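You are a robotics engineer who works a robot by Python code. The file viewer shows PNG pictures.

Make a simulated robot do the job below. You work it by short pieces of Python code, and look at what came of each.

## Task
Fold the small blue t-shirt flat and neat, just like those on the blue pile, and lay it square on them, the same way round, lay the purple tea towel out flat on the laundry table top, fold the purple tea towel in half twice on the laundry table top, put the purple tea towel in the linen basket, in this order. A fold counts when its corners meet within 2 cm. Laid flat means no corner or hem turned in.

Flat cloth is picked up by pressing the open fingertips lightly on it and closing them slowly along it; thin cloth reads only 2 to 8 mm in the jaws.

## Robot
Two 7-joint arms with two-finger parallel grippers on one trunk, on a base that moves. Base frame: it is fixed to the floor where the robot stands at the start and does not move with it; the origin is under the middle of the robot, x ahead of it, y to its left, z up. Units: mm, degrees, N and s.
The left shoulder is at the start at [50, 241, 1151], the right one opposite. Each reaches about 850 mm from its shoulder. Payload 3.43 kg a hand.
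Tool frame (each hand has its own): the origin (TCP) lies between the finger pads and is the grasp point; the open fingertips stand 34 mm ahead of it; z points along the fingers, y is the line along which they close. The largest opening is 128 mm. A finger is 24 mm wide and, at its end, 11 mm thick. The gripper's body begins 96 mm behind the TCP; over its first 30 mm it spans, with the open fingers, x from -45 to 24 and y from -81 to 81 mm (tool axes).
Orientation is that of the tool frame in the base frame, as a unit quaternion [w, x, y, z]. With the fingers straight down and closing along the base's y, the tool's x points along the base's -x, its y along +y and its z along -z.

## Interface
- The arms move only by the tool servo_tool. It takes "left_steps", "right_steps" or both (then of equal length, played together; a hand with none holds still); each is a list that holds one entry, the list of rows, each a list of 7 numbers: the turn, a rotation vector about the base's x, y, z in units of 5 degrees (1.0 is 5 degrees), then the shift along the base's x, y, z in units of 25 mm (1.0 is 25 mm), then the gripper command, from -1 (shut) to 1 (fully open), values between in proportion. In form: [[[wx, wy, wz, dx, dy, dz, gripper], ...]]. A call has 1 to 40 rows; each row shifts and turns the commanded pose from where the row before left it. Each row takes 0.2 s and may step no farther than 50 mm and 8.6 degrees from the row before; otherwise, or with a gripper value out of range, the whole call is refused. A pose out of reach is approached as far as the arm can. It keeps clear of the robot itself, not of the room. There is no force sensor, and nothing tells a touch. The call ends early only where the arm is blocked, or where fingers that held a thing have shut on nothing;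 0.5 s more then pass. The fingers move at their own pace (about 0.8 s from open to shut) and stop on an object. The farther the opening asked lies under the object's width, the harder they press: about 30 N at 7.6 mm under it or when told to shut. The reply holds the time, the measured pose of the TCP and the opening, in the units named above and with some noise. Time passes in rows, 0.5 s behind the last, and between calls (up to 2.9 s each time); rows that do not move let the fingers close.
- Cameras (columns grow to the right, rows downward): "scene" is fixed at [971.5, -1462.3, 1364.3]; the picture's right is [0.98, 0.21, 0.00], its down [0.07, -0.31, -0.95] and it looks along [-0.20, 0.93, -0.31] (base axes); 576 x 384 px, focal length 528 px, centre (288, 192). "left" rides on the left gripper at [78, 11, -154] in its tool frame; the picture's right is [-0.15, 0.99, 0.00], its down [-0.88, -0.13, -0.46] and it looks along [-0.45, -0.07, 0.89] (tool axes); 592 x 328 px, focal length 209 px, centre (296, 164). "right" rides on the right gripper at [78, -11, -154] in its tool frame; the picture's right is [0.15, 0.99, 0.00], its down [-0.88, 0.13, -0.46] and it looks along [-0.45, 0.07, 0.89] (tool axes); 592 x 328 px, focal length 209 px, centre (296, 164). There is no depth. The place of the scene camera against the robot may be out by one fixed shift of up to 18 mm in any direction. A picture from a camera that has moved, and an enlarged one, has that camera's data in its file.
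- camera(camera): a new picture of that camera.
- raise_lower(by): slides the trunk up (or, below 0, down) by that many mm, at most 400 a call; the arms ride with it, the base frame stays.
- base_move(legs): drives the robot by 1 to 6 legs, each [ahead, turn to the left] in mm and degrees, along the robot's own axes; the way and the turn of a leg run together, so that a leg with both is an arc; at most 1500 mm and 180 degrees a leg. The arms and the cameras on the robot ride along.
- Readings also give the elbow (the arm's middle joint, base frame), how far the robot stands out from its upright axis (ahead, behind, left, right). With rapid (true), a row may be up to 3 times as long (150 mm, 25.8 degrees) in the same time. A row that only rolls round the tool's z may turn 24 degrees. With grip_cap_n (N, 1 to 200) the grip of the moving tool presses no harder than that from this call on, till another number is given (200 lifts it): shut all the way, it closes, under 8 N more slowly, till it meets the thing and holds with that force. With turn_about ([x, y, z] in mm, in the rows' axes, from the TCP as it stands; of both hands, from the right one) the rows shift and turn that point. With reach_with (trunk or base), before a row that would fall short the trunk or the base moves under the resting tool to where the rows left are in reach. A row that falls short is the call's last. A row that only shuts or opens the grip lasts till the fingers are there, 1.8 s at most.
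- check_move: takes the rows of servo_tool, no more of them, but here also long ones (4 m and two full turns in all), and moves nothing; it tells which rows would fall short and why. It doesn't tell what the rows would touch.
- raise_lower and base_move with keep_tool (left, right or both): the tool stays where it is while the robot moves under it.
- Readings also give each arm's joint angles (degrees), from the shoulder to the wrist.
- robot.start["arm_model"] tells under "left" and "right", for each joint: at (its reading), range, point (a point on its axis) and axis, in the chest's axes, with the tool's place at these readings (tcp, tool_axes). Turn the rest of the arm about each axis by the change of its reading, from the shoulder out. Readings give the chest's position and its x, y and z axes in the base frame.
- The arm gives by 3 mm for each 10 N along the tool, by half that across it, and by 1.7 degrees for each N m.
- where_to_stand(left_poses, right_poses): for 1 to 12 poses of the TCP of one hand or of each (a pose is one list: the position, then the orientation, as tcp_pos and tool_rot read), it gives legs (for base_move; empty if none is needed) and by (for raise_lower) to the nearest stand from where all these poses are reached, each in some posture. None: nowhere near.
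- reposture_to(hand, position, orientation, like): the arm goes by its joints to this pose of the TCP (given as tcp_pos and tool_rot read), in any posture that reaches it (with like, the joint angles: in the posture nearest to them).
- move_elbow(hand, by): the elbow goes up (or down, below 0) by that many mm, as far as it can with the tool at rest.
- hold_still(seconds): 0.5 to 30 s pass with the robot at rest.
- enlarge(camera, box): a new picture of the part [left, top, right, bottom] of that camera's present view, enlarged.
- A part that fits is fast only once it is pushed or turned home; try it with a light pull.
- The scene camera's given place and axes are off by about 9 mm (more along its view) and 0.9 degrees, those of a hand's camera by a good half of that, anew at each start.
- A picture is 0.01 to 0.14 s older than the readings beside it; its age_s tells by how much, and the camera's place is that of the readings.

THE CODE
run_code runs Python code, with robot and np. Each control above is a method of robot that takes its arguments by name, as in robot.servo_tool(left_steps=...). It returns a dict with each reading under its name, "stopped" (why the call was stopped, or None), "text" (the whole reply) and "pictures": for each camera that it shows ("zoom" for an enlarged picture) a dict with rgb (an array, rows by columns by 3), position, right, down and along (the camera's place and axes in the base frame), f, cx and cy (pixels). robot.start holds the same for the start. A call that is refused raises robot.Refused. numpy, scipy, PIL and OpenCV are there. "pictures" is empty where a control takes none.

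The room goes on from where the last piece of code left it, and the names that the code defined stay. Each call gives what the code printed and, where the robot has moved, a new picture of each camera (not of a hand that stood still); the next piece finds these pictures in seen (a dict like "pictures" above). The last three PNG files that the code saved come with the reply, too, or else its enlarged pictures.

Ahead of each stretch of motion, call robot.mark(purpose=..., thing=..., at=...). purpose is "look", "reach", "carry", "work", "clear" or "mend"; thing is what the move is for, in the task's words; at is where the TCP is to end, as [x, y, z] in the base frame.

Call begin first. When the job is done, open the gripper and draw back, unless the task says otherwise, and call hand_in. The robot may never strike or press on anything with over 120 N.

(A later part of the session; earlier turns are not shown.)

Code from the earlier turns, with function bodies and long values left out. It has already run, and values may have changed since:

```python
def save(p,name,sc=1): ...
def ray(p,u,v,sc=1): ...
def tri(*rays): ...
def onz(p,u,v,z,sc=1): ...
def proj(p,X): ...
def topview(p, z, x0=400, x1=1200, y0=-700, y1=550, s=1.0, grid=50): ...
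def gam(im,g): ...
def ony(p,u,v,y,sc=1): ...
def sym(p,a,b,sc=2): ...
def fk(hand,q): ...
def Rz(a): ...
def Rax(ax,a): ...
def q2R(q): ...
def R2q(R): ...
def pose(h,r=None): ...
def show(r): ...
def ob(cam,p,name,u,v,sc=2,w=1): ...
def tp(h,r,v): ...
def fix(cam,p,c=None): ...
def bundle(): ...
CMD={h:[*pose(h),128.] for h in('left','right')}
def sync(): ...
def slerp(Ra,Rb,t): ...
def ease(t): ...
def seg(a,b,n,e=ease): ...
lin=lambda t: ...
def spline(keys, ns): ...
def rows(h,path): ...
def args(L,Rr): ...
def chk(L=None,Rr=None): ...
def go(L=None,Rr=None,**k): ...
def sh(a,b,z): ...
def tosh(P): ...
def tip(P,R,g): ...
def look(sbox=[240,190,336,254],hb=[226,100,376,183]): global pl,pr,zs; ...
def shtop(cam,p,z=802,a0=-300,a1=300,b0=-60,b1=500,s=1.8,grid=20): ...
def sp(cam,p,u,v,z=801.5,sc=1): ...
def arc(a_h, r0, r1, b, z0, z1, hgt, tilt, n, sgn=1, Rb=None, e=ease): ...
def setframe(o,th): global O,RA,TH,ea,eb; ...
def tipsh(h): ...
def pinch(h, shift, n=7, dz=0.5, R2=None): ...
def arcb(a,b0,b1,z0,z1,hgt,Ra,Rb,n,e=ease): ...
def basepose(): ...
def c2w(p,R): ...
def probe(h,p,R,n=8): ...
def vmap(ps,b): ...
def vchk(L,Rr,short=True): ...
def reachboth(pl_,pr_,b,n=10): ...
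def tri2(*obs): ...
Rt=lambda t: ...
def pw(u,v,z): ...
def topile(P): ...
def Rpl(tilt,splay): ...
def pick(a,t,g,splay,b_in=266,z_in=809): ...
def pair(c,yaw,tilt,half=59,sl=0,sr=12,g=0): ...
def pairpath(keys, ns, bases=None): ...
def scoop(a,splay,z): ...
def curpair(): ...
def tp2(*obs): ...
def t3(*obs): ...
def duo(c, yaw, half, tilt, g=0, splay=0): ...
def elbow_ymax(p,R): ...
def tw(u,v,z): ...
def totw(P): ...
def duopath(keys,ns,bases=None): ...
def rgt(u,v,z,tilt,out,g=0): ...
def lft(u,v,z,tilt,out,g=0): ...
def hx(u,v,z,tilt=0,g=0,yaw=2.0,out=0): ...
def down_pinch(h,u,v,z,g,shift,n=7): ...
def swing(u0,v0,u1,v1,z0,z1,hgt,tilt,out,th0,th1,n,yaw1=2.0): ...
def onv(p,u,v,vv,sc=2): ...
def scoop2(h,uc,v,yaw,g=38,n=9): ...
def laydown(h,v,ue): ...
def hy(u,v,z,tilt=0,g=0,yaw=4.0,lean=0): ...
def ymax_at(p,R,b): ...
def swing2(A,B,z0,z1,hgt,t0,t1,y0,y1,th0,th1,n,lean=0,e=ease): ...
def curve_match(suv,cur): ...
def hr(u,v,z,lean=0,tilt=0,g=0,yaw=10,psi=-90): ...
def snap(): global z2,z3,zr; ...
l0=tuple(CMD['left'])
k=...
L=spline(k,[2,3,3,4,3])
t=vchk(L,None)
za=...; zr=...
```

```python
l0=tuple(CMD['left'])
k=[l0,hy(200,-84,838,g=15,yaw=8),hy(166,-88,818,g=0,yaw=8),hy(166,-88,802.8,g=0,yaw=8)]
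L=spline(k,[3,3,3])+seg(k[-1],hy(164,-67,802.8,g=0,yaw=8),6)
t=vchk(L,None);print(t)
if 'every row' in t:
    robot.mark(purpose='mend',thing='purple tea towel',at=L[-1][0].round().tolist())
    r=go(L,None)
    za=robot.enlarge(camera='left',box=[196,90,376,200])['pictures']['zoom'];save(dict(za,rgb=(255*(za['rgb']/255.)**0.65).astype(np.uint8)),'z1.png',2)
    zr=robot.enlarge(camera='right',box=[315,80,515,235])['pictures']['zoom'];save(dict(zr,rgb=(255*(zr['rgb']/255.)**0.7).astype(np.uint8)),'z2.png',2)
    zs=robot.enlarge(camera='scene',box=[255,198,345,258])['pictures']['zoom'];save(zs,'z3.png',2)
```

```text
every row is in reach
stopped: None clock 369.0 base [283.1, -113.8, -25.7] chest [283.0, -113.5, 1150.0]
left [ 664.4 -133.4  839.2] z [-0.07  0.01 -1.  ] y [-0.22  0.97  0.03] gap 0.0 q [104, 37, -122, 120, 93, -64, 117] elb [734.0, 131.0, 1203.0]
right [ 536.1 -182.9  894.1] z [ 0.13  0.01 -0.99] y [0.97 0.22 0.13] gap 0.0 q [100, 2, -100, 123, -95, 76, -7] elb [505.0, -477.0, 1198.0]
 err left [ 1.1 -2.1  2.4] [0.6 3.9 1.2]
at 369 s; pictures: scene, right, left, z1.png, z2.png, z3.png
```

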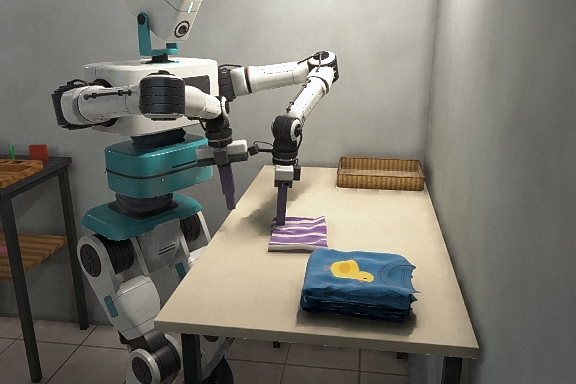

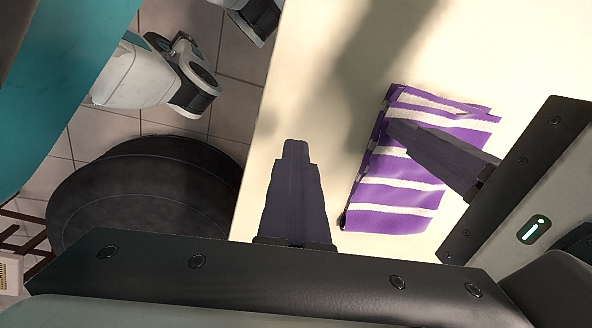

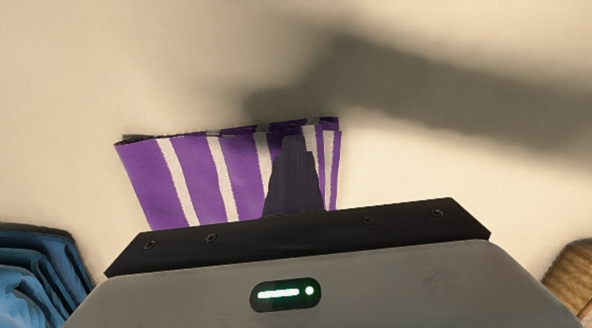

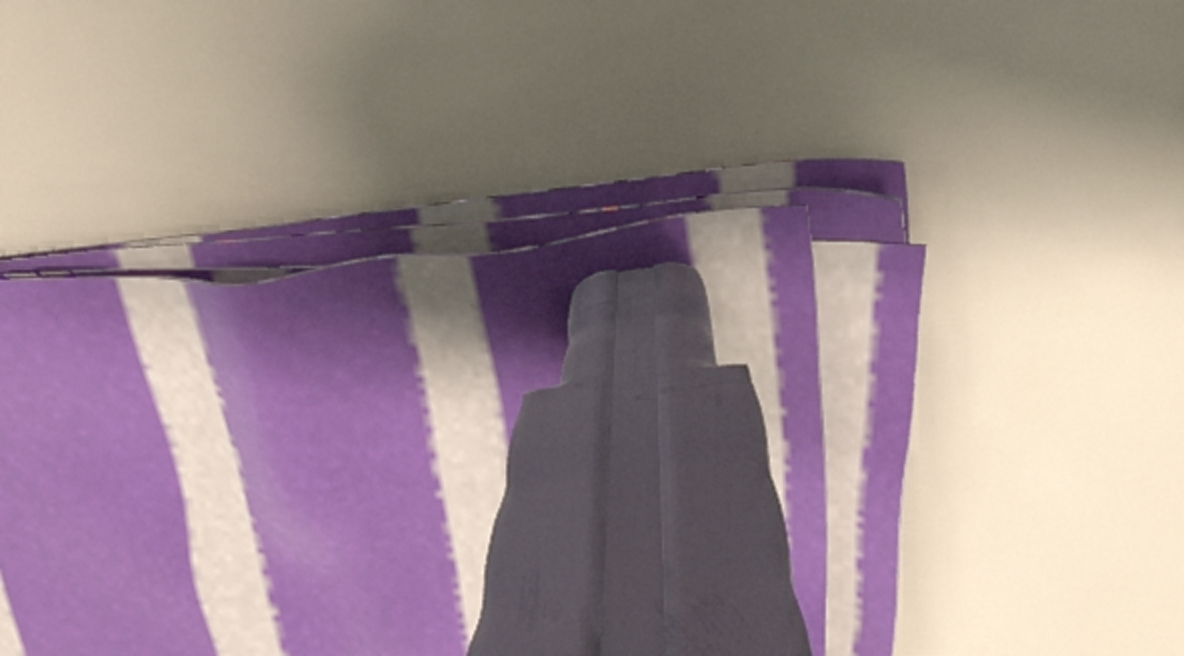

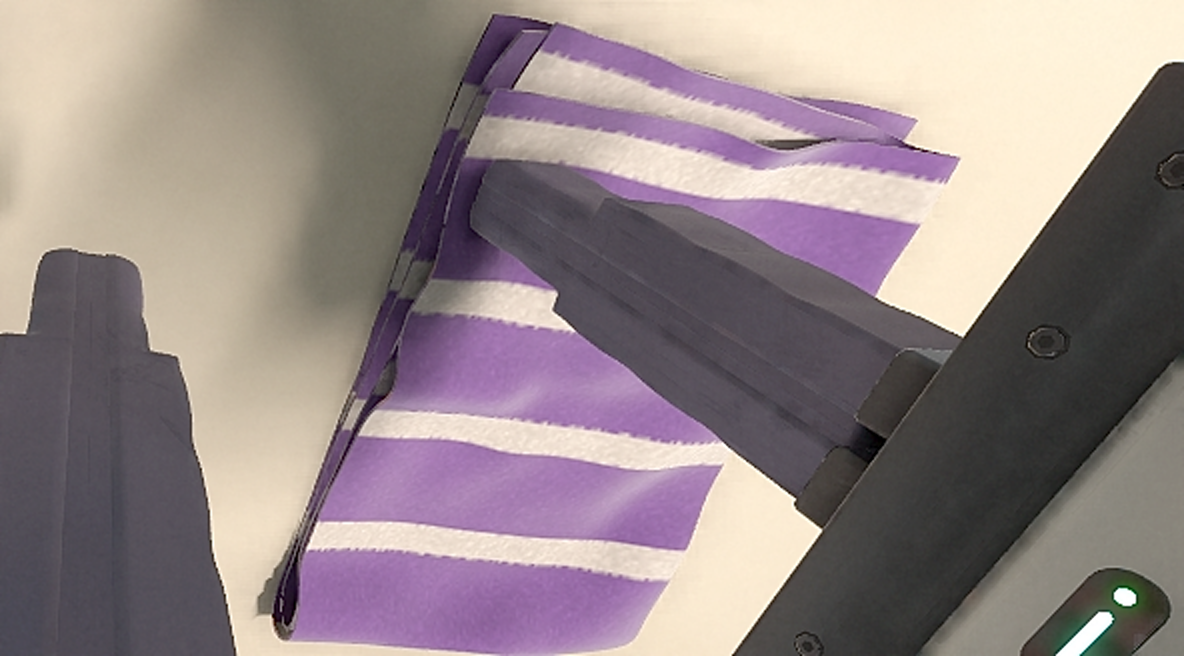

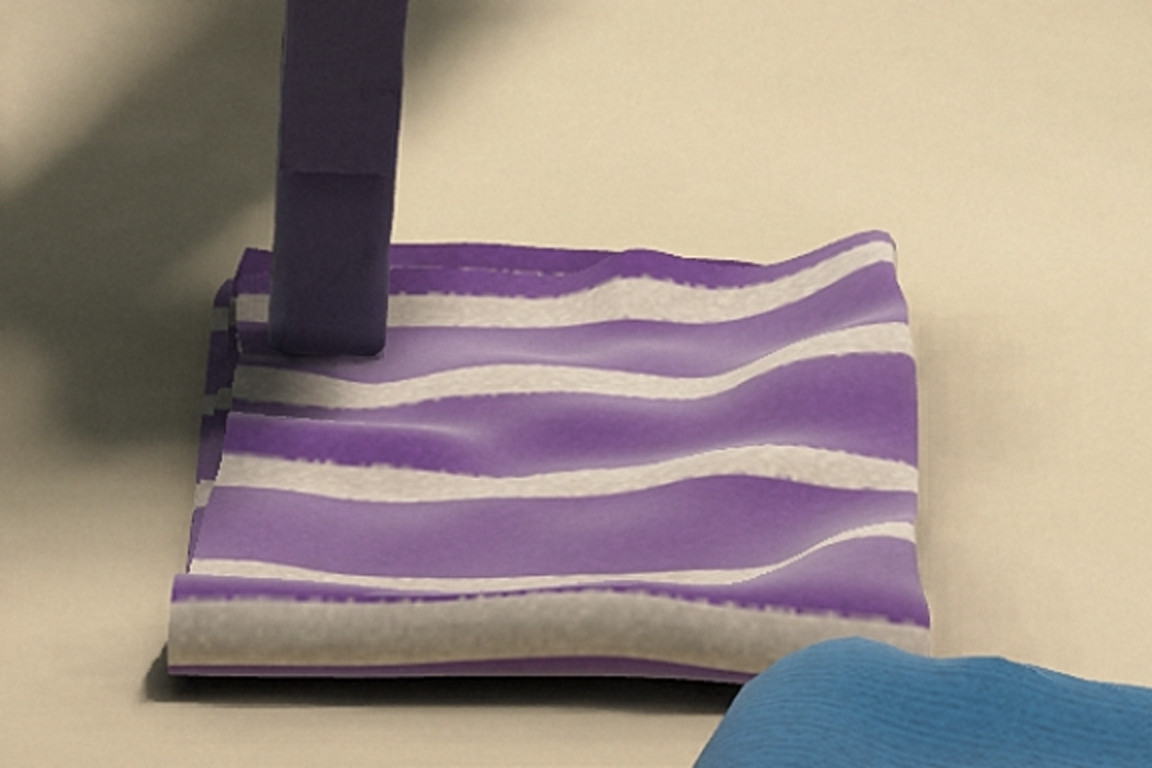

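```python
l0=tuple(CMD['left']);r0=tuple(CMD['right'])
rk=[r0,hr(18,-150,866,g=0,yaw=6,lean=3),hr(-12,-255,890,g=40,yaw=0),hr(-25,-400,945,g=80,yaw=-15)]
Rr=spline(rk,[3,4,5])
lk=[l0,(l0[0]+np.array([0,0,8.]),l0[1],0.),hy(166,-58,828,g=42,yaw=5)]
L=spline(lk,[2,5]);L+=[L[-1]]*5
t=vchk(L,Rr);print(t)
if 'every row' in t:
    robot.mark(purpose='mend',thing='purple tea towel',at=L[-1][0].round().tolist())
    r=go(L,Rr)
    za=robot.enlarge(camera='left',box=[236,85,366,160])['pictures']['zoom'];save(dict(za,rgb=(255*(za['rgb']/255.)**0.6).astype(np.uint8)),'z1.png',2)
    zs=robot.enlarge(camera='scene',box=[255,198,345,258])['pictures']['zoom'];save(zs,'z3.png',2)
```

```text
every row is in reach
stopped: None clock 372.0 base [283.1, -113.8, -25.7] chest [283.2, -113.4, 1149.7]
left [ 665.1 -121.7  863.1] z [-0. -0. -1.] y [-0.15  0.99  0.  ] gap 41.9 q [108, 40, -121, 126, 91, -67, 116] elb [728.0, 147.0, 1218.0]
right [ 495.5 -475.1  978.9] z [-0.01  0.   -1.  ] y [ 0.98 -0.2  -0.01] gap 79.9 q [111, 60, -100, 128, -76, 91, -38] elb [257.0, -656.0, 1207.0]
 err left [0.4 0.5 1.1] [-0.   0.1  0.1]
 err right [-0.7  0.7 -0.1] [0.  0.3 0. ]
at 372 s; pictures: scene, right, left, z1.png, z3.png
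```

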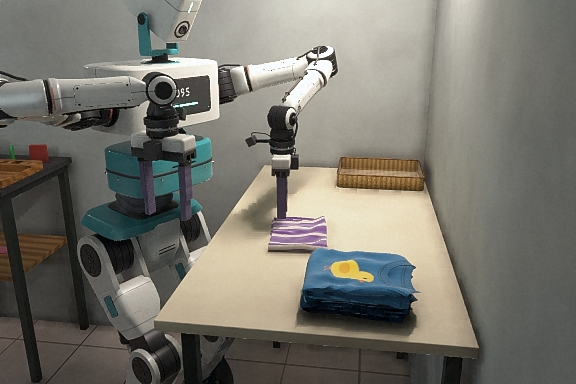

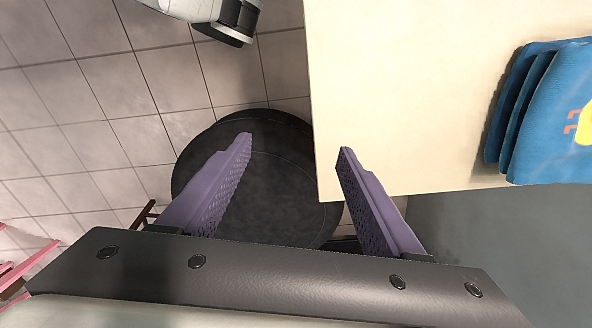

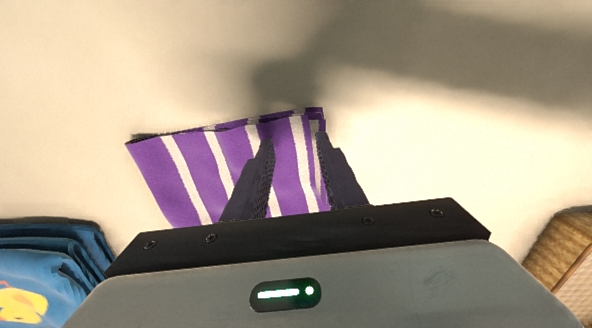

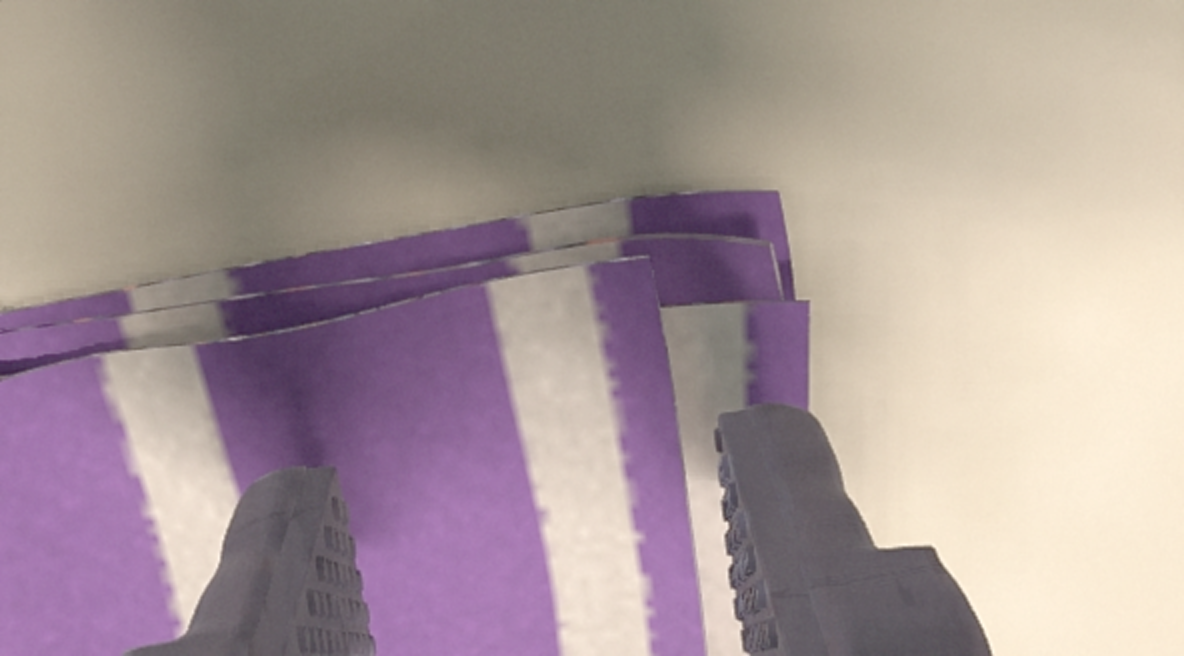

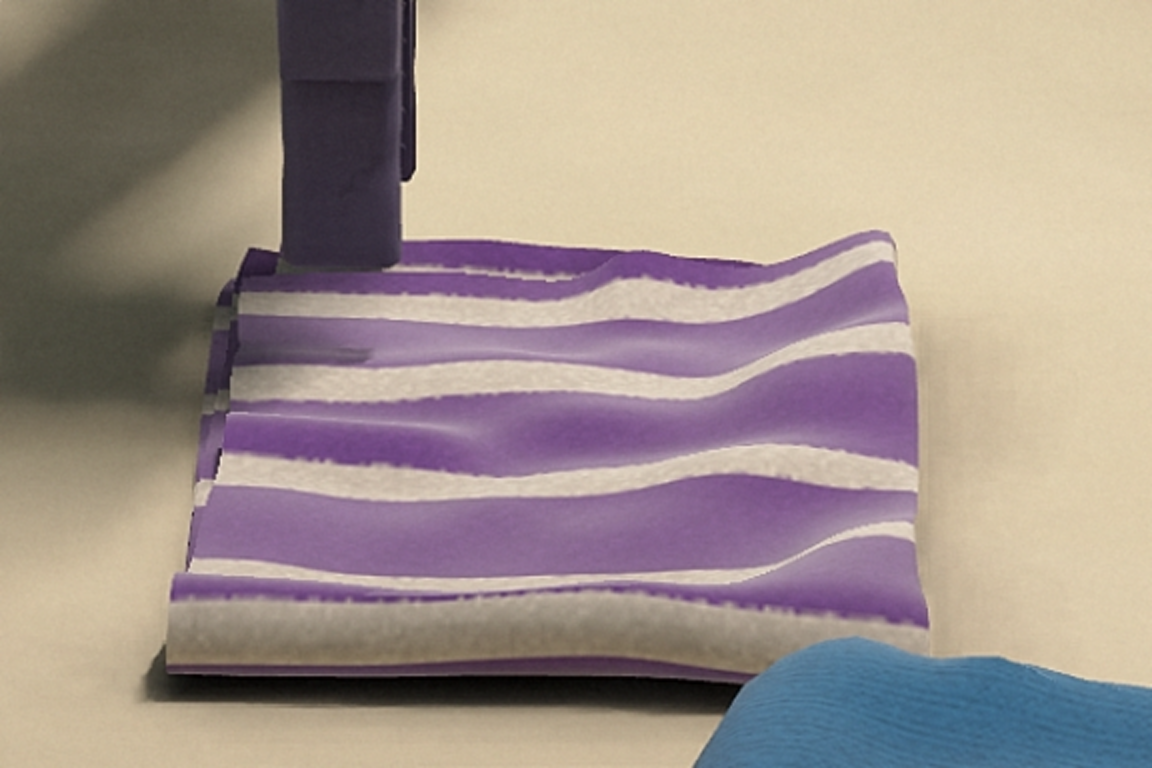

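```python
pl=fix('left',za)
for nm,u,v,z in [('L1',779,190,800),('L2',773,243,809),('L3',809,301,810),('L4',649,257,808),('L3 hem',808,405,810),('L4 hem',685,470,808),('L4 hem2',705,650,808)]:
    print(nm,totw(onz(pl,u,v,z,2)))
lc=robot.camera(camera='left')['pictures']['left'];pl=fix('left',lc)
print('fold',totw(onz(pl,124.5,144,809,1)),totw(onz(pl,168,226,809,1)))
```

```text
L1 [133.9 -26.6 800. ]
L2 [138.2 -28.4 809. ]
L3 [144.9 -24.1 810. ]
L4 [139.3 -42.9 808. ]
L3 hem [157.9 -24.  810. ]
L4 hem [166.2 -39.  808. ]
L4 hem2 [191.4 -36.6 808. ]
fold [ 161.9 -244.   809. ] [ 280.9 -234.6  809. ]
at 372 s; pictures: none, as the robot has not moved
```

```python
l0=tuple(CMD['left'])
nv=np.array([-np.sin(np.radians(5)),np.cos(np.radians(5))])
out=np.array([164,-27.5]);g0=45
m=out-nv*g0/2
k=[l0,hy(*m,818,tilt=1,g=g0,yaw=5),hy(*m,801.5,tilt=1,g=g0,yaw=5)]
L=spline(k,[2,3]);L.append(L[-1])
gp=g0
for g in (41,37,33,33,33):
    ge=0.3*g+0.7*gp;gp=g
    L.append(hy(*(out-nv*ge/2),801.5,tilt=1,g=g,yaw=5))
m=out-nv*33/2
L+=seg(L[-1],hy(m[0]+6,m[1],824,tilt=0,g=33,yaw=5),3)
t=vchk(L,None);print(t)
if 'every row' in t:
    robot.mark(purpose='mend',thing='purple tea towel',at=L[-1][0].round().tolist())
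    r=go(L,None)
    za=robot.enlarge(camera='left',box=[236,85,366,160])['pictures']['zoom'];save(dict(za,rgb=(255*(za['rgb']/255.)**0.6).astype(np.uint8)),'z1.png',2)
    zs=robot.enlarge(camera='scene',box=[255,198,345,258])['pictures']['zoom'];save(zs,'z3.png',2)
```

```text
every row is in reach
stopped: None clock 375.6 base [283.0, -113.8, -25.7] chest [283.1, -113.5, 1149.6]
left [ 669.1 -107.6  858.7] z [-0.  0. -1.] y [-0.15  0.99  0.  ] gap 32.6 q [109, 43, -123, 127, 90, -66, 115] elb [725.0, 161.0, 1216.0]
right [ 495.5 -475.5  978.6] z [-0.01  0.   -1.  ] y [ 0.98 -0.2  -0.01] gap 79.9 q [111, 60, -100, 128, -77, 91, -38] elb [257.0, -656.0, 1206.0]
 err left [-0.1  0.2  0.7] [0.1 0.  0. ]
at 376 s; pictures: scene, left, z1.png, z3.png
```

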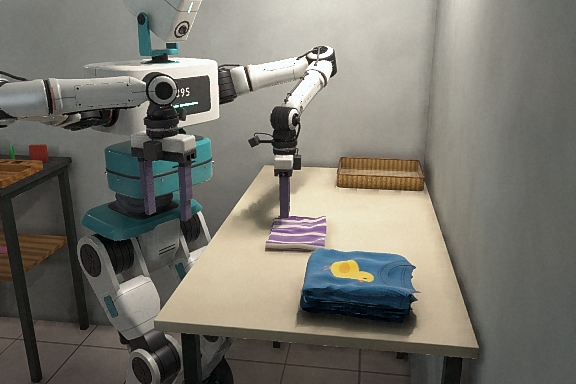

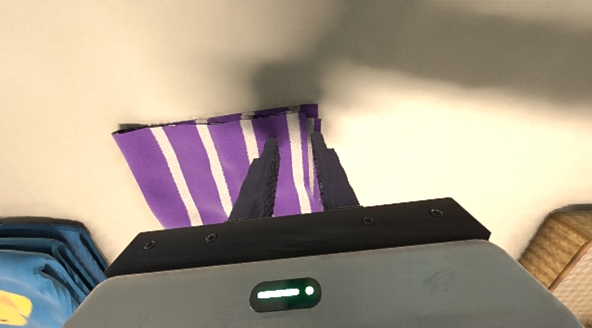

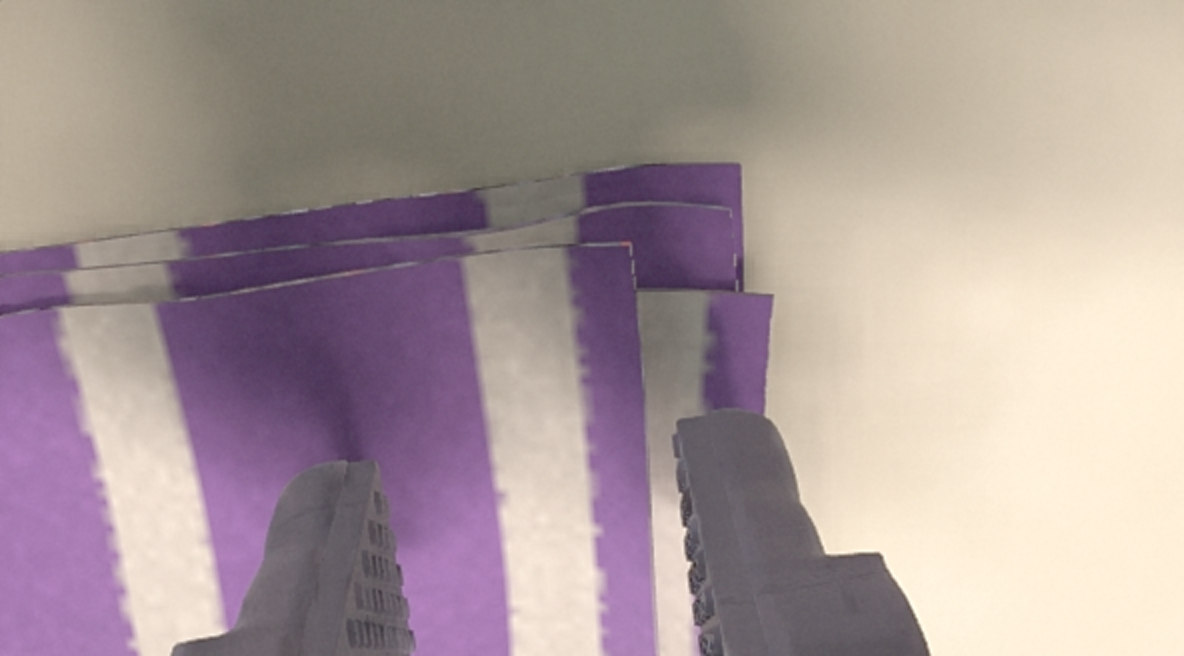

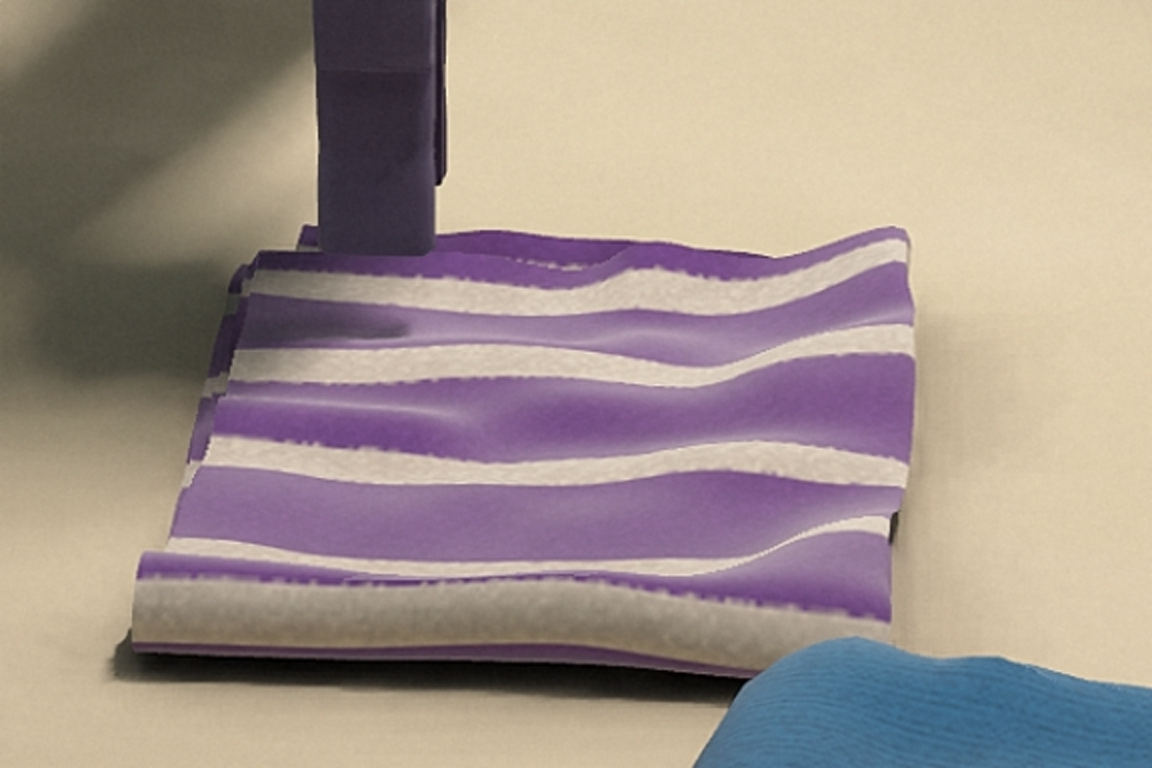

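```python
import itertools
pl=fix('left',za)
C={}
for nm,a,b in [('L1',(741,163),(236,267)),('L3',(773,295),(303,226)),('L4',(631,243),(260,251))]:
    P,e=t3(('left',za,*a),('scene',zs,*b));C[nm]=totw(P);print(nm,totw(P),e)
C['L2']=totw(onz(pl,731,208,805,2));print('L2',C['L2'],'L1 on table',totw(onz(pl,741,163,800,2)))
for a,b in itertools.combinations(C,2): d=C[a]-C[b];print(a,b,np.linalg.norm(d[:2]).round(1),np.linalg.norm(d).round(1))
lc=robot.camera(camera='left')['pictures']['left'];pl=fix('left',lc)
print('fold',totw(onz(pl,111,133,809,1)),totw(onz(pl,162,226,809,1)))
print('tube top corner',[totw(onz(fix('scene',zs),905,229,z,2)).tolist() for z in (815,818,821)])
```

```text
L1 [134.3 -17.7 799.1] [0.4, 0.4]
L3 [148.5 -14.7 808.4] [0.2, 0.2]
L4 [141.5 -31.2 808.4] [0.2, 0.2]
L2 [138.6 -19.3 805. ] L1 on table [134.5 -17.6 800. ]
L1 L3 14.5 17.2
L1 L4 15.3 17.9
L1 L2 4.6 7.5
L3 L4 17.9 17.9
L3 L2 10.9 11.4
L4 L2 12.2 12.7
fold [ 152.1 -235.   809. ] [ 281.2 -225.2  809. ]
tube top corner [[283.1, -14.1, 815.0], [283.6, -21.8, 818.0], [284.2, -29.7, 821.0]]
at 376 s; pictures: none, as the robot has not moved
```

```python
zb=robot.enlarge(camera='left',box=[100,90,230,162])['pictures']['zoom'];save(dict(zb,rgb=(255*(zb['rgb']/255.)**0.55).astype(np.uint8)),'z1.png',2)
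zc=robot.enlarge(camera='scene',box=[260,210,296,256])['pictures']['zoom'];save(dict(zc,rgb=(255*(zc['rgb']/255.)**0.7).astype(np.uint8)),'z2.png',2)
for u,v in [(150,127),(175,126),(200,123),(215,123),(245,119)]: print(u,totw(onz(pl,u,v,808,1)))
```

```text
150 [ 148.1 -193.   808. ]
175 [ 148.3 -166.8  808. ]
200 [ 146.6 -140.2  808. ]
215 [ 147.2 -124.9  808. ]
245 [144.7 -93.3 808. ]
at 376 s; pictures: z1.png, z2.png
```

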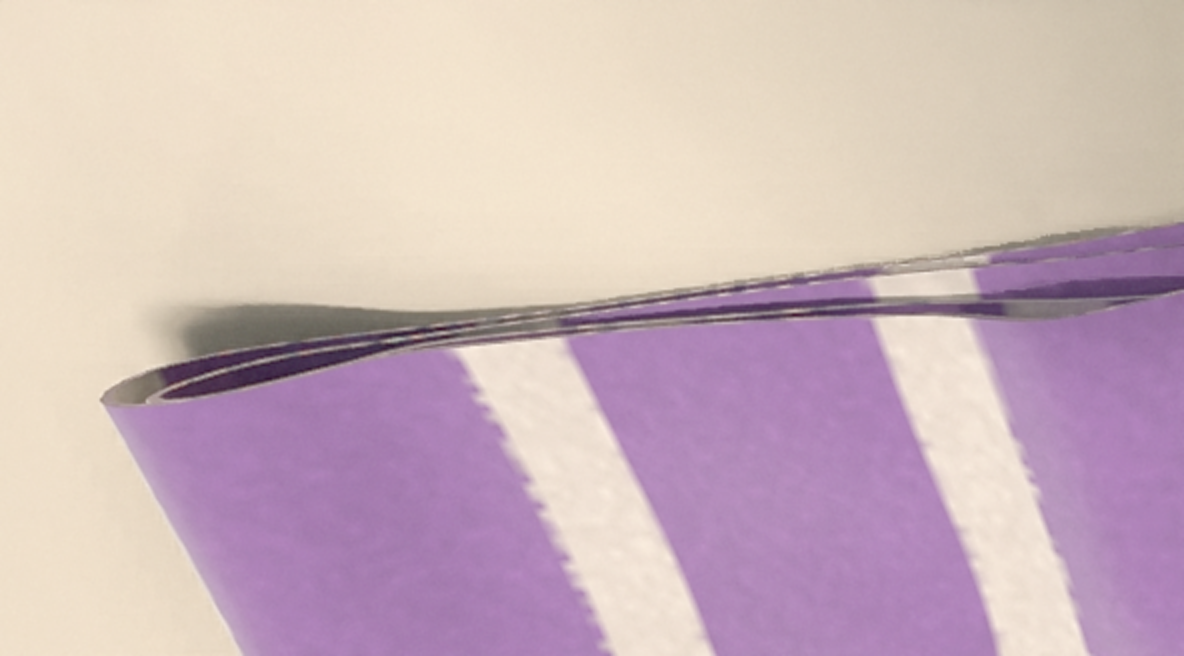

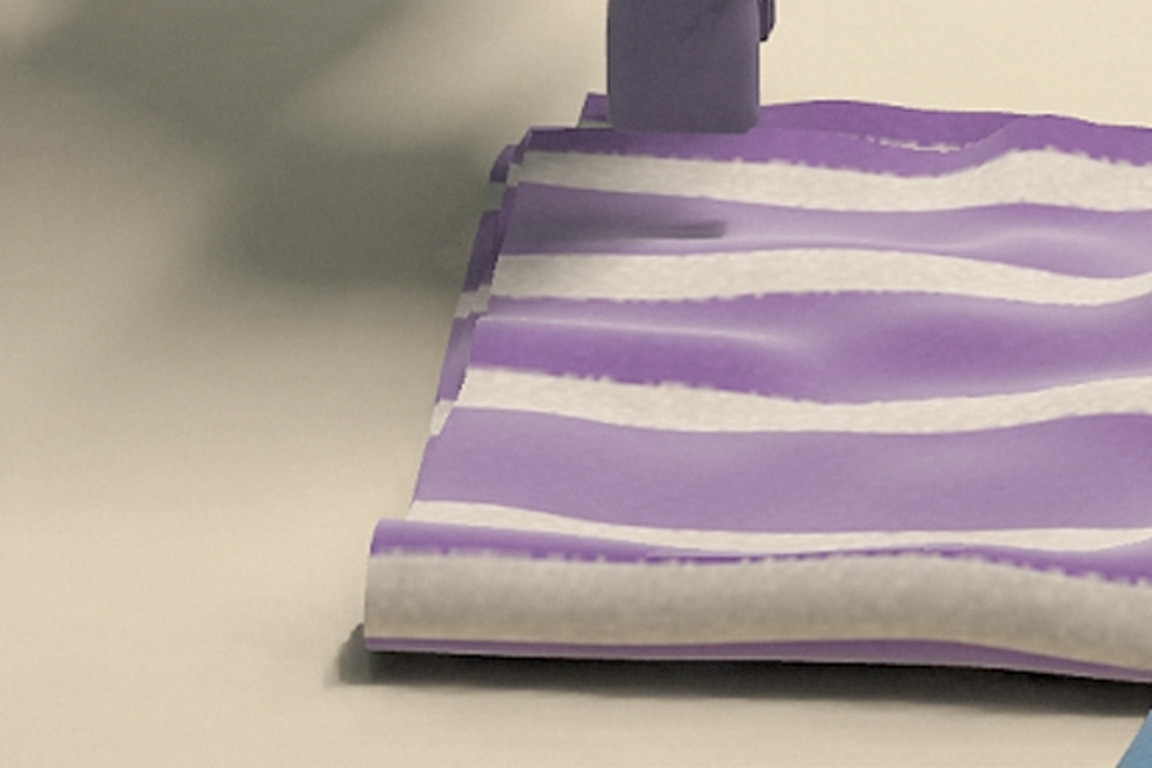

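```python
l0=tuple(CMD['left'])
pl=fix('left',za)
print([totw(onz(pl,u,v,807,2)).tolist() for u,v in [(765,410),(648,450),(655,640)]])
nv=np.array([-np.sin(np.radians(3)),np.cos(np.radians(3))])
out=np.array([166,-26.]);g0=33
m=out-nv*g0/2
L=seg(l0,hy(*m,801,tilt=1.5,g=g0,yaw=3),4);L.append(L[-1])
gp=g0
for g in (29,25,21,21,21):
    ge=0.3*g+0.7*gp;gp=g
    L.append(hy(*(out-nv*ge/2),801,tilt=1.7,g=g,yaw=3))
m=out-nv*21/2
L+=seg(L[-1],hy(m[0]+8,m[1],826,tilt=0,g=36,yaw=3),3);L[-3]=(L[-3][0],L[-3][1],21)
t=vchk(L,None);print(t)
if 'every row' in t:
    robot.mark(purpose='mend',thing='purple tea towel',at=L[-1][0].round().tolist())
    r=go(L,None)
    za=robot.enlarge(camera='left',box=[236,85,366,160])['pictures']['zoom'];save(dict(za,rgb=(255*(za['rgb']/255.)**0.6).astype(np.uint8)),'z1.png',2)
    zb=robot.enlarge(camera='left',box=[100,85,230,157])['pictures']['zoom'];save(dict(zb,rgb=(255*(zb['rgb']/255.)**0.55).astype(np.uint8)),'z2.png',2)
    zs=robot.enlarge(camera='scene',box=[255,198,345,258])['pictures']['zoom'];save(zs,'z3.png',2)
```

```text
[[162.7, -15.4, 807.0], [167.1, -29.7, 807.0], [193.0, -29.5, 807.0]]
every row is in reach
stopped: None clock 378.6 base [283.1, -113.8, -25.7] chest [283.0, -113.7, 1149.8]
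left [671.5 -99.8 860.7] z [-0.  0. -1.] y [-0.12  0.99  0.  ] gap 36.0 q [110, 44, -123, 128, 90, -66, 112] elb [722.0, 170.0, 1217.0]
right [ 495.5 -475.6  978.6] z [-0.01  0.   -1.  ] y [ 0.98 -0.2  -0.01] gap 79.9 q [111, 60, -100, 128, -77, 91, -38] elb [257.0, -656.0, 1207.0]
 err left [-0.3  0.3  0.7] [ 0.1  0.  -0. ]
at 379 s; pictures: scene, left, z1.png, z2.png, z3.png
```

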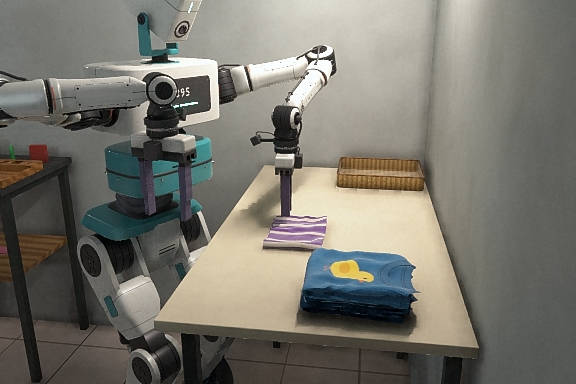

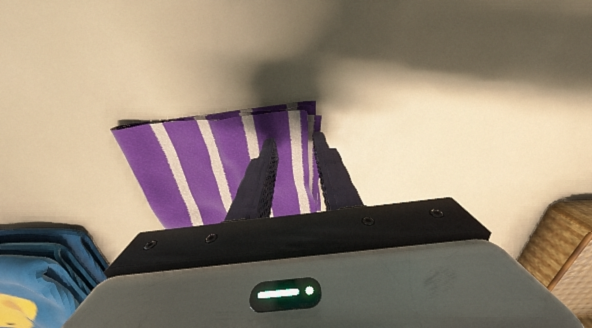

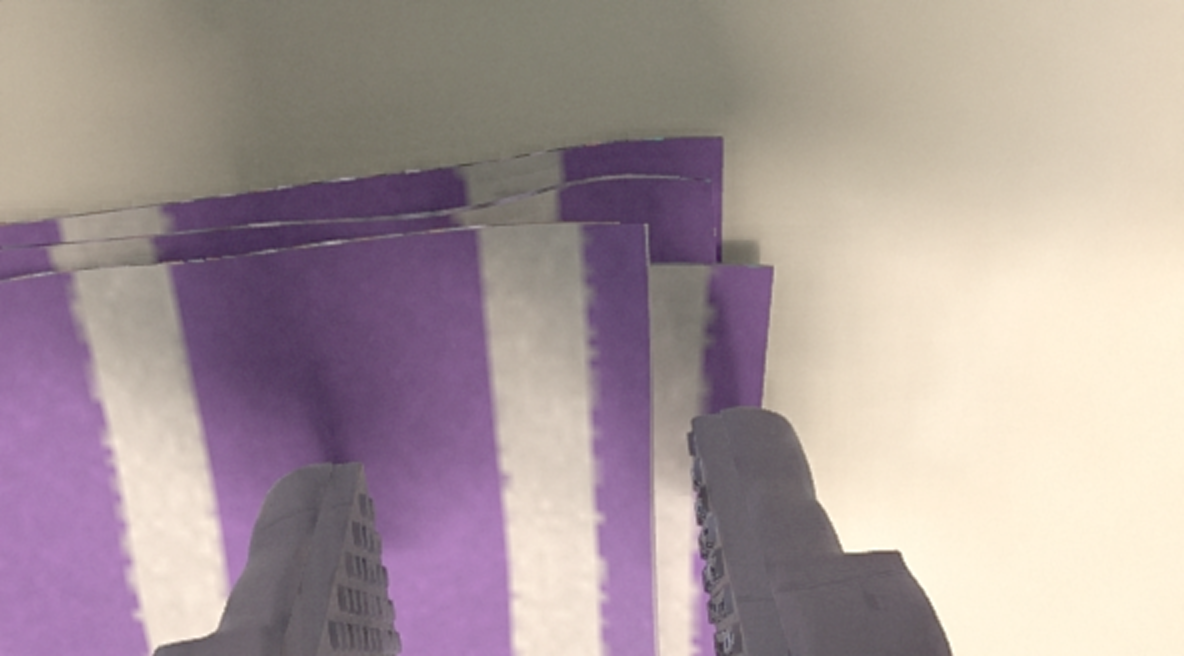

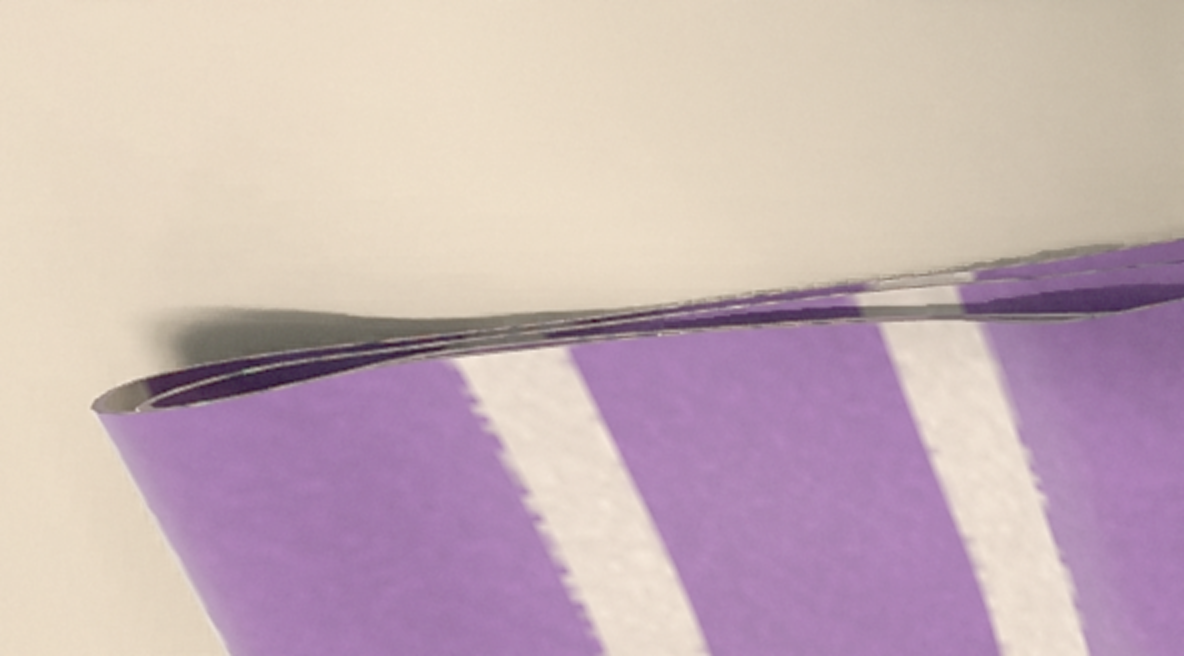

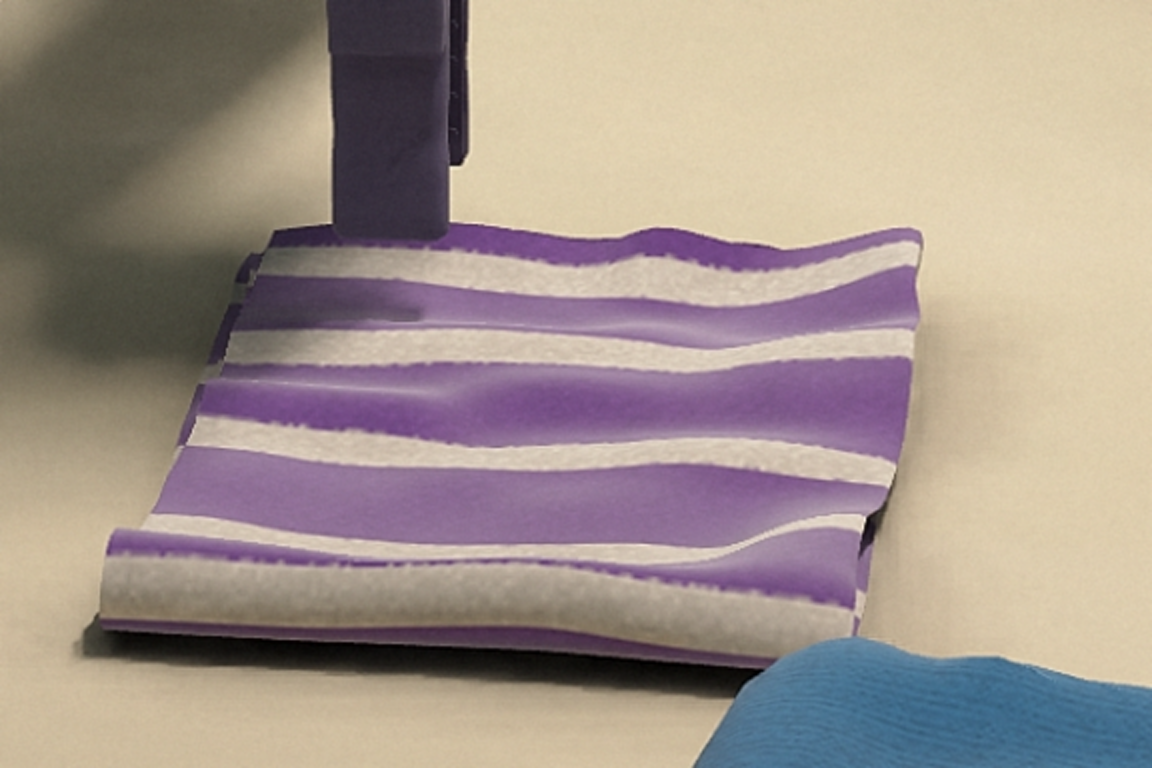

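```python
pl=fix('left',za)
C={}
for nm,a,b in [('L1',(722,137),(243,256)),('L4',(647,224),(274,231))]:
    P,e=t3(('left',za,*a),('scene',zs,*b));C[nm]=totw(P);print(nm,totw(P),e)
C['L2']=totw(onz(pl,712,180,805,2));C['L3']=totw(onz(pl,773,266,808,2));print(C,'L1 on table',totw(onz(pl,722,137,800,2)))
for a,b in itertools.combinations(C,2): d=C[a]-C[b];print(a,b,np.linalg.norm(d[:2]).round(1),np.linalg.norm(d).round(1))
lc=robot.camera(camera='left')['pictures']['left'];pl=fix('left',lc)
print('fold',totw(t3(('left',zb,92,408),('scene',zs,102,595))[0]),totw(onz(pl,162,226,809,1)))
print('wave',totw(onz(fix('left',zb),1075,322,812,2)))
print('tube top corner',[totw(onz(fix('scene',zs),918,231,z,2)).tolist() for z in (812,815,818)])
print('tube edge',[totw(onz(fix('scene',zs),u,v,812,2)).tolist() for u,v in [(914,345),(895,470),(865,520),(855,620)]])
```

```text
L1 [135.  -10.9 799.2] [0.7, 0.7]
L4 [143.  -20.6 809.2] [0.1, 0.1]
{'L1': array([135. , -10.9, 799.2]), 'L4': array([143. , -20.6, 809.2]), 'L2': array([139.5, -12.5, 805. ]), 'L3': array([149.4,  -6.1, 808. ])} L1 on table [135.6 -10.8 800. ]
L1 L4 12.6 16.1
L1 L2 4.8 7.5
L1 L3 15.2 17.5
L4 L2 8.8 9.8
L4 L3 15.8 15.9
L2 L3 11.8 12.2
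fold [ 144.2 -225.2  811.6] [ 279.1 -223.1  809. ]
wave [ 144.3 -111.7  812. ]
tube top corner [[285.4, -7.1, 812.0], [286.0, -14.9, 815.0], [286.5, -22.7, 818.0]]
tube edge [[289.8, -74.4, 812.0], [291.2, -142.3, 812.0], [287.3, -168.4, 812.0], [289.4, -216.6, 812.0]]
at 379 s; pictures: none, as the robot has not moved
```

```python
l0=tuple(CMD['left'])
yw=1.5
nv=np.array([-np.sin(np.radians(yw)),np.cos(np.radians(yw))])
inner=np.array([216,-224.5])+nv*38;g0=47
m0=inner-nv*g0/2
k=[l0,hy(188,-75,885,tilt=0,g=44,yaw=yw),hy(210,-180,880,tilt=-3,g=g0,yaw=yw),hy(*m0,830,tilt=-4,g=g0,yaw=yw),hy(*m0,800.5,tilt=-4,g=g0,yaw=yw)]
L=spline(k,[4,4,3,4])
gp=g0
for g in (42,37,32,27,22,17,12,6,0,0):
    ge=max(0.4*g+0.6*gp,6.5);gp=g
    L.append(hy(*(inner-nv*ge/2),800.8,tilt=-4-4*(g0-ge)/41,g=g,yaw=yw))
t=vchk(L,None);print(t)
# the way into the basket, tested from the end of these rows
def route(start):
    k=[start,hy(214,-150,880,tilt=-5,yaw=yw),hy(214,-95,965,tilt=0,yaw=yw),hy(225,-30,1040,tilt=0,yaw=10),hy(290,200,1075,tilt=0,yaw=55),hy(345,405,1065,tilt=0,yaw=90)]
    return k
k=route(L[-1])+[hy(345,405,1010,tilt=0,yaw=90),hy(430,405,925,tilt=5,yaw=90),hy(525,405,815,tilt=12,yaw=90)]
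print(vchk(L[:15:2]+spline(k,[3,3,3,7,7,2,3,4]),None))
print([elbow_ymax(a[0],a[1]) for a in k])
if 'every row' in t:
    robot.mark(purpose='reach',thing='purple tea towel',at=L[-1][0].round().tolist())
    r=go(L,None)
    za=robot.enlarge(camera='left',box=[246,20,506,164])['pictures']['zoom'];save(dict(za,rgb=(255*(za['rgb']/255.)**0.65).astype(np.uint8)),'z1.png',2)
    zs=robot.enlarge(camera='scene',box=[255,198,345,258])['pictures']['zoom'];save(zs,'z3.png',2)
```

```text
every row is in reach
left hand : row 25, 26, 27, 28, 29, 30, 31, 32, 33, 34, 35, 36 (row 25: joint 1, 6 at its end (1 is at the shoulder); short by 27.0 mm and 4.0 degrees; another posture of the arm reaches the last pose)
[20, 73, 152, 213, 346, 367, 375, 358, 311]
stopped: None clock 384.0 base [283.0, -113.8, -25.7] chest [282.9, -113.6, 1149.5]
left [ 722.9 -255.2  836.1] z [-0.01  0.15 -0.99] y [-0.09  0.99  0.15] gap 5.9 q [99, 10, -118, 84, 104, -74, 98] elb [725.0, -14.0, 1190.0]
right [ 495.4 -475.5  978.5] z [-0.01  0.   -1.  ] y [ 0.98 -0.2  -0.01] gap 79.9 q [111, 60, -100, 128, -77, 91, -38] elb [257.0, -656.0, 1206.0]
 err left [ 0.3 -0.   1.6] [ 0.4 -0.1 -0.2]
at 384 s; pictures: scene, left, z1.png, z3.png
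```

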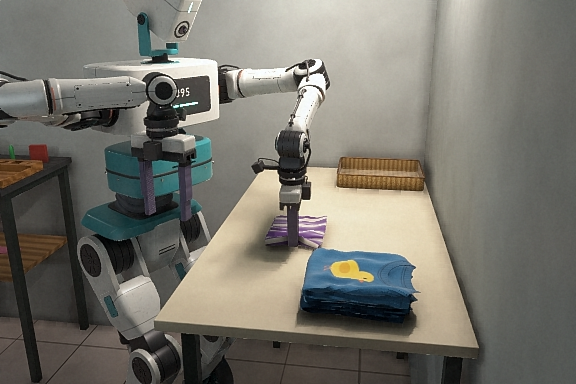

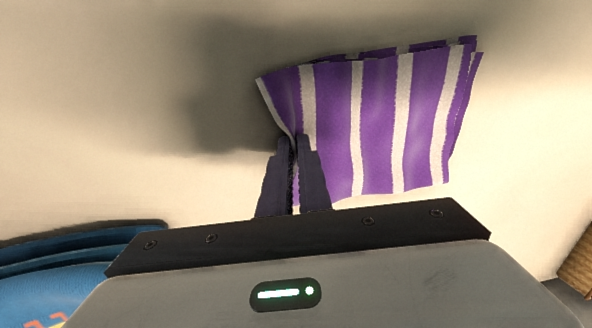

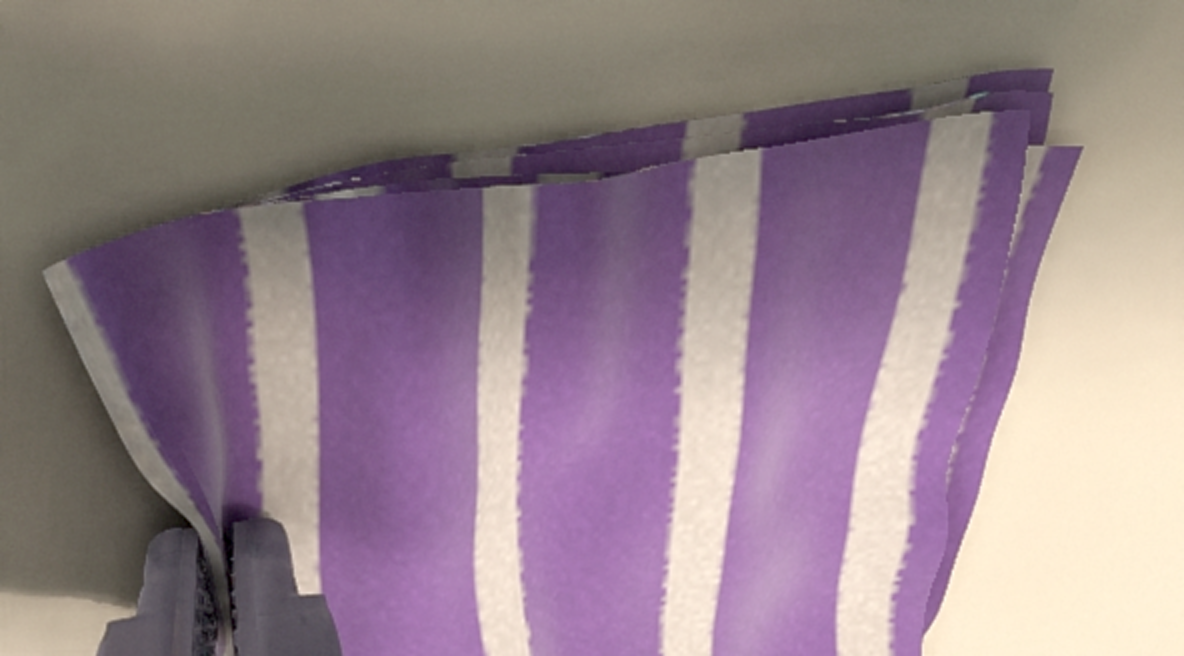

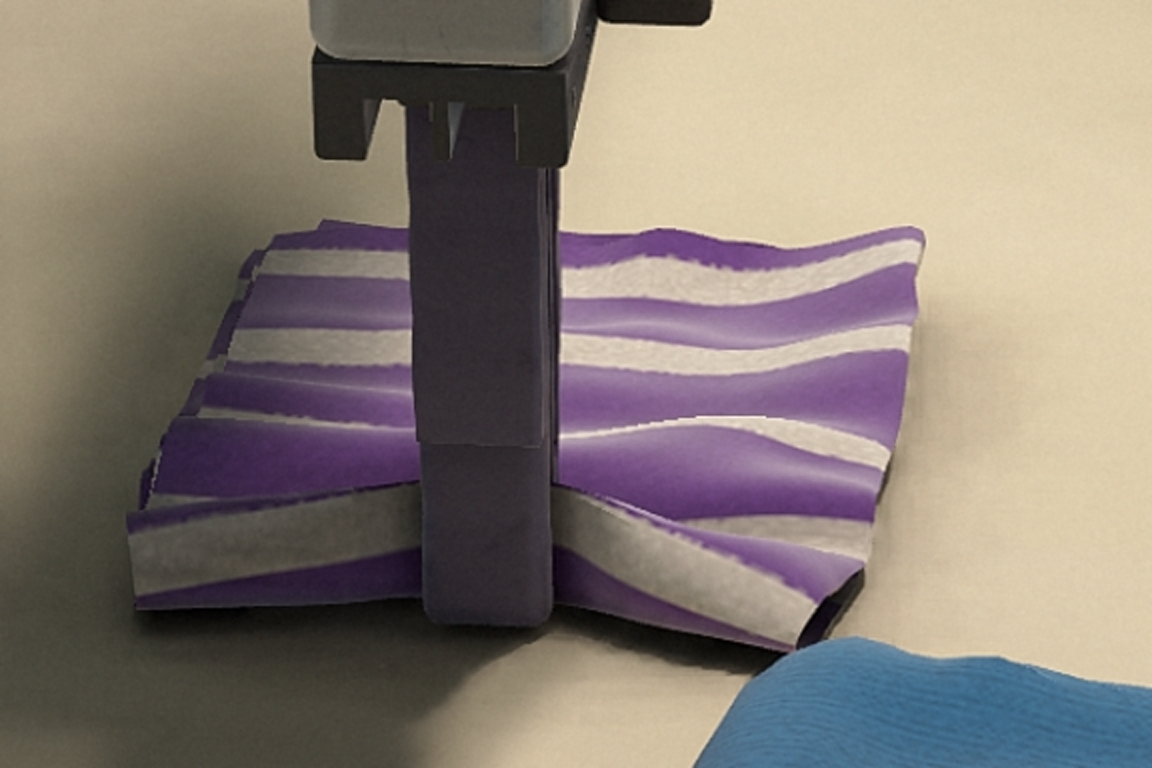

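```python
l0=tuple(CMD['left'])
def carry(tm,te,um,ue,zt=1066):
    k=[l0,hy(215,-165,880,tilt=-5,yaw=yw),hy(222,-110,965,tilt=0,yaw=yw),hy(250,-40,1035,tilt=tm/2,yaw=14),hy(um,170,zt,tilt=tm,yaw=55),hy(ue,385,zt,tilt=te,yaw=88),hy(ue-25,408,1028,tilt=te,yaw=90)]
    return k,spline(k,[3,3,4,7,7,4])
for a in [(10,15,360,400),(15,20,380,400),(20,25,380,400),(25,30,400,410),(15,15,420,420)]:
    k,P=carry(*a)
    k2=[k[-1],hy(335,408,1012,tilt=a[1],yaw=90),hy(375,408,965,tilt=a[1],yaw=90),hy(460,408,890,tilt=12,yaw=90),hy(520,408,815,tilt=12,yaw=90)]
    print(a,vchk(P+spline(k2,[2,2,3,3]),None)[:260],[elbow_ymax(x[0],x[1]) for x in k[3:]+k2])
```

```text
(10, 15, 360, 400) every row is in reach [224, 336, 373, 384, 384, 389, 387, 360, 316]
(15, 20, 380, 400) every row is in reach [234, 342, 379, 387, 387, 390, 389, 360, 316]
(20, 25, 380, 400) every row is in reach [245, 353, 385, 389, 389, 389, 390, 360, 316]
(25, 30, 400, 410) every row is in reach [255, 358, 387, 390, 390, 386, 389, 360, 316]
(15, 15, 420, 420) every row is in reach [234, 325, 366, 379, 379, 389, 387, 360, 316]
at 384 s; pictures: scene
```

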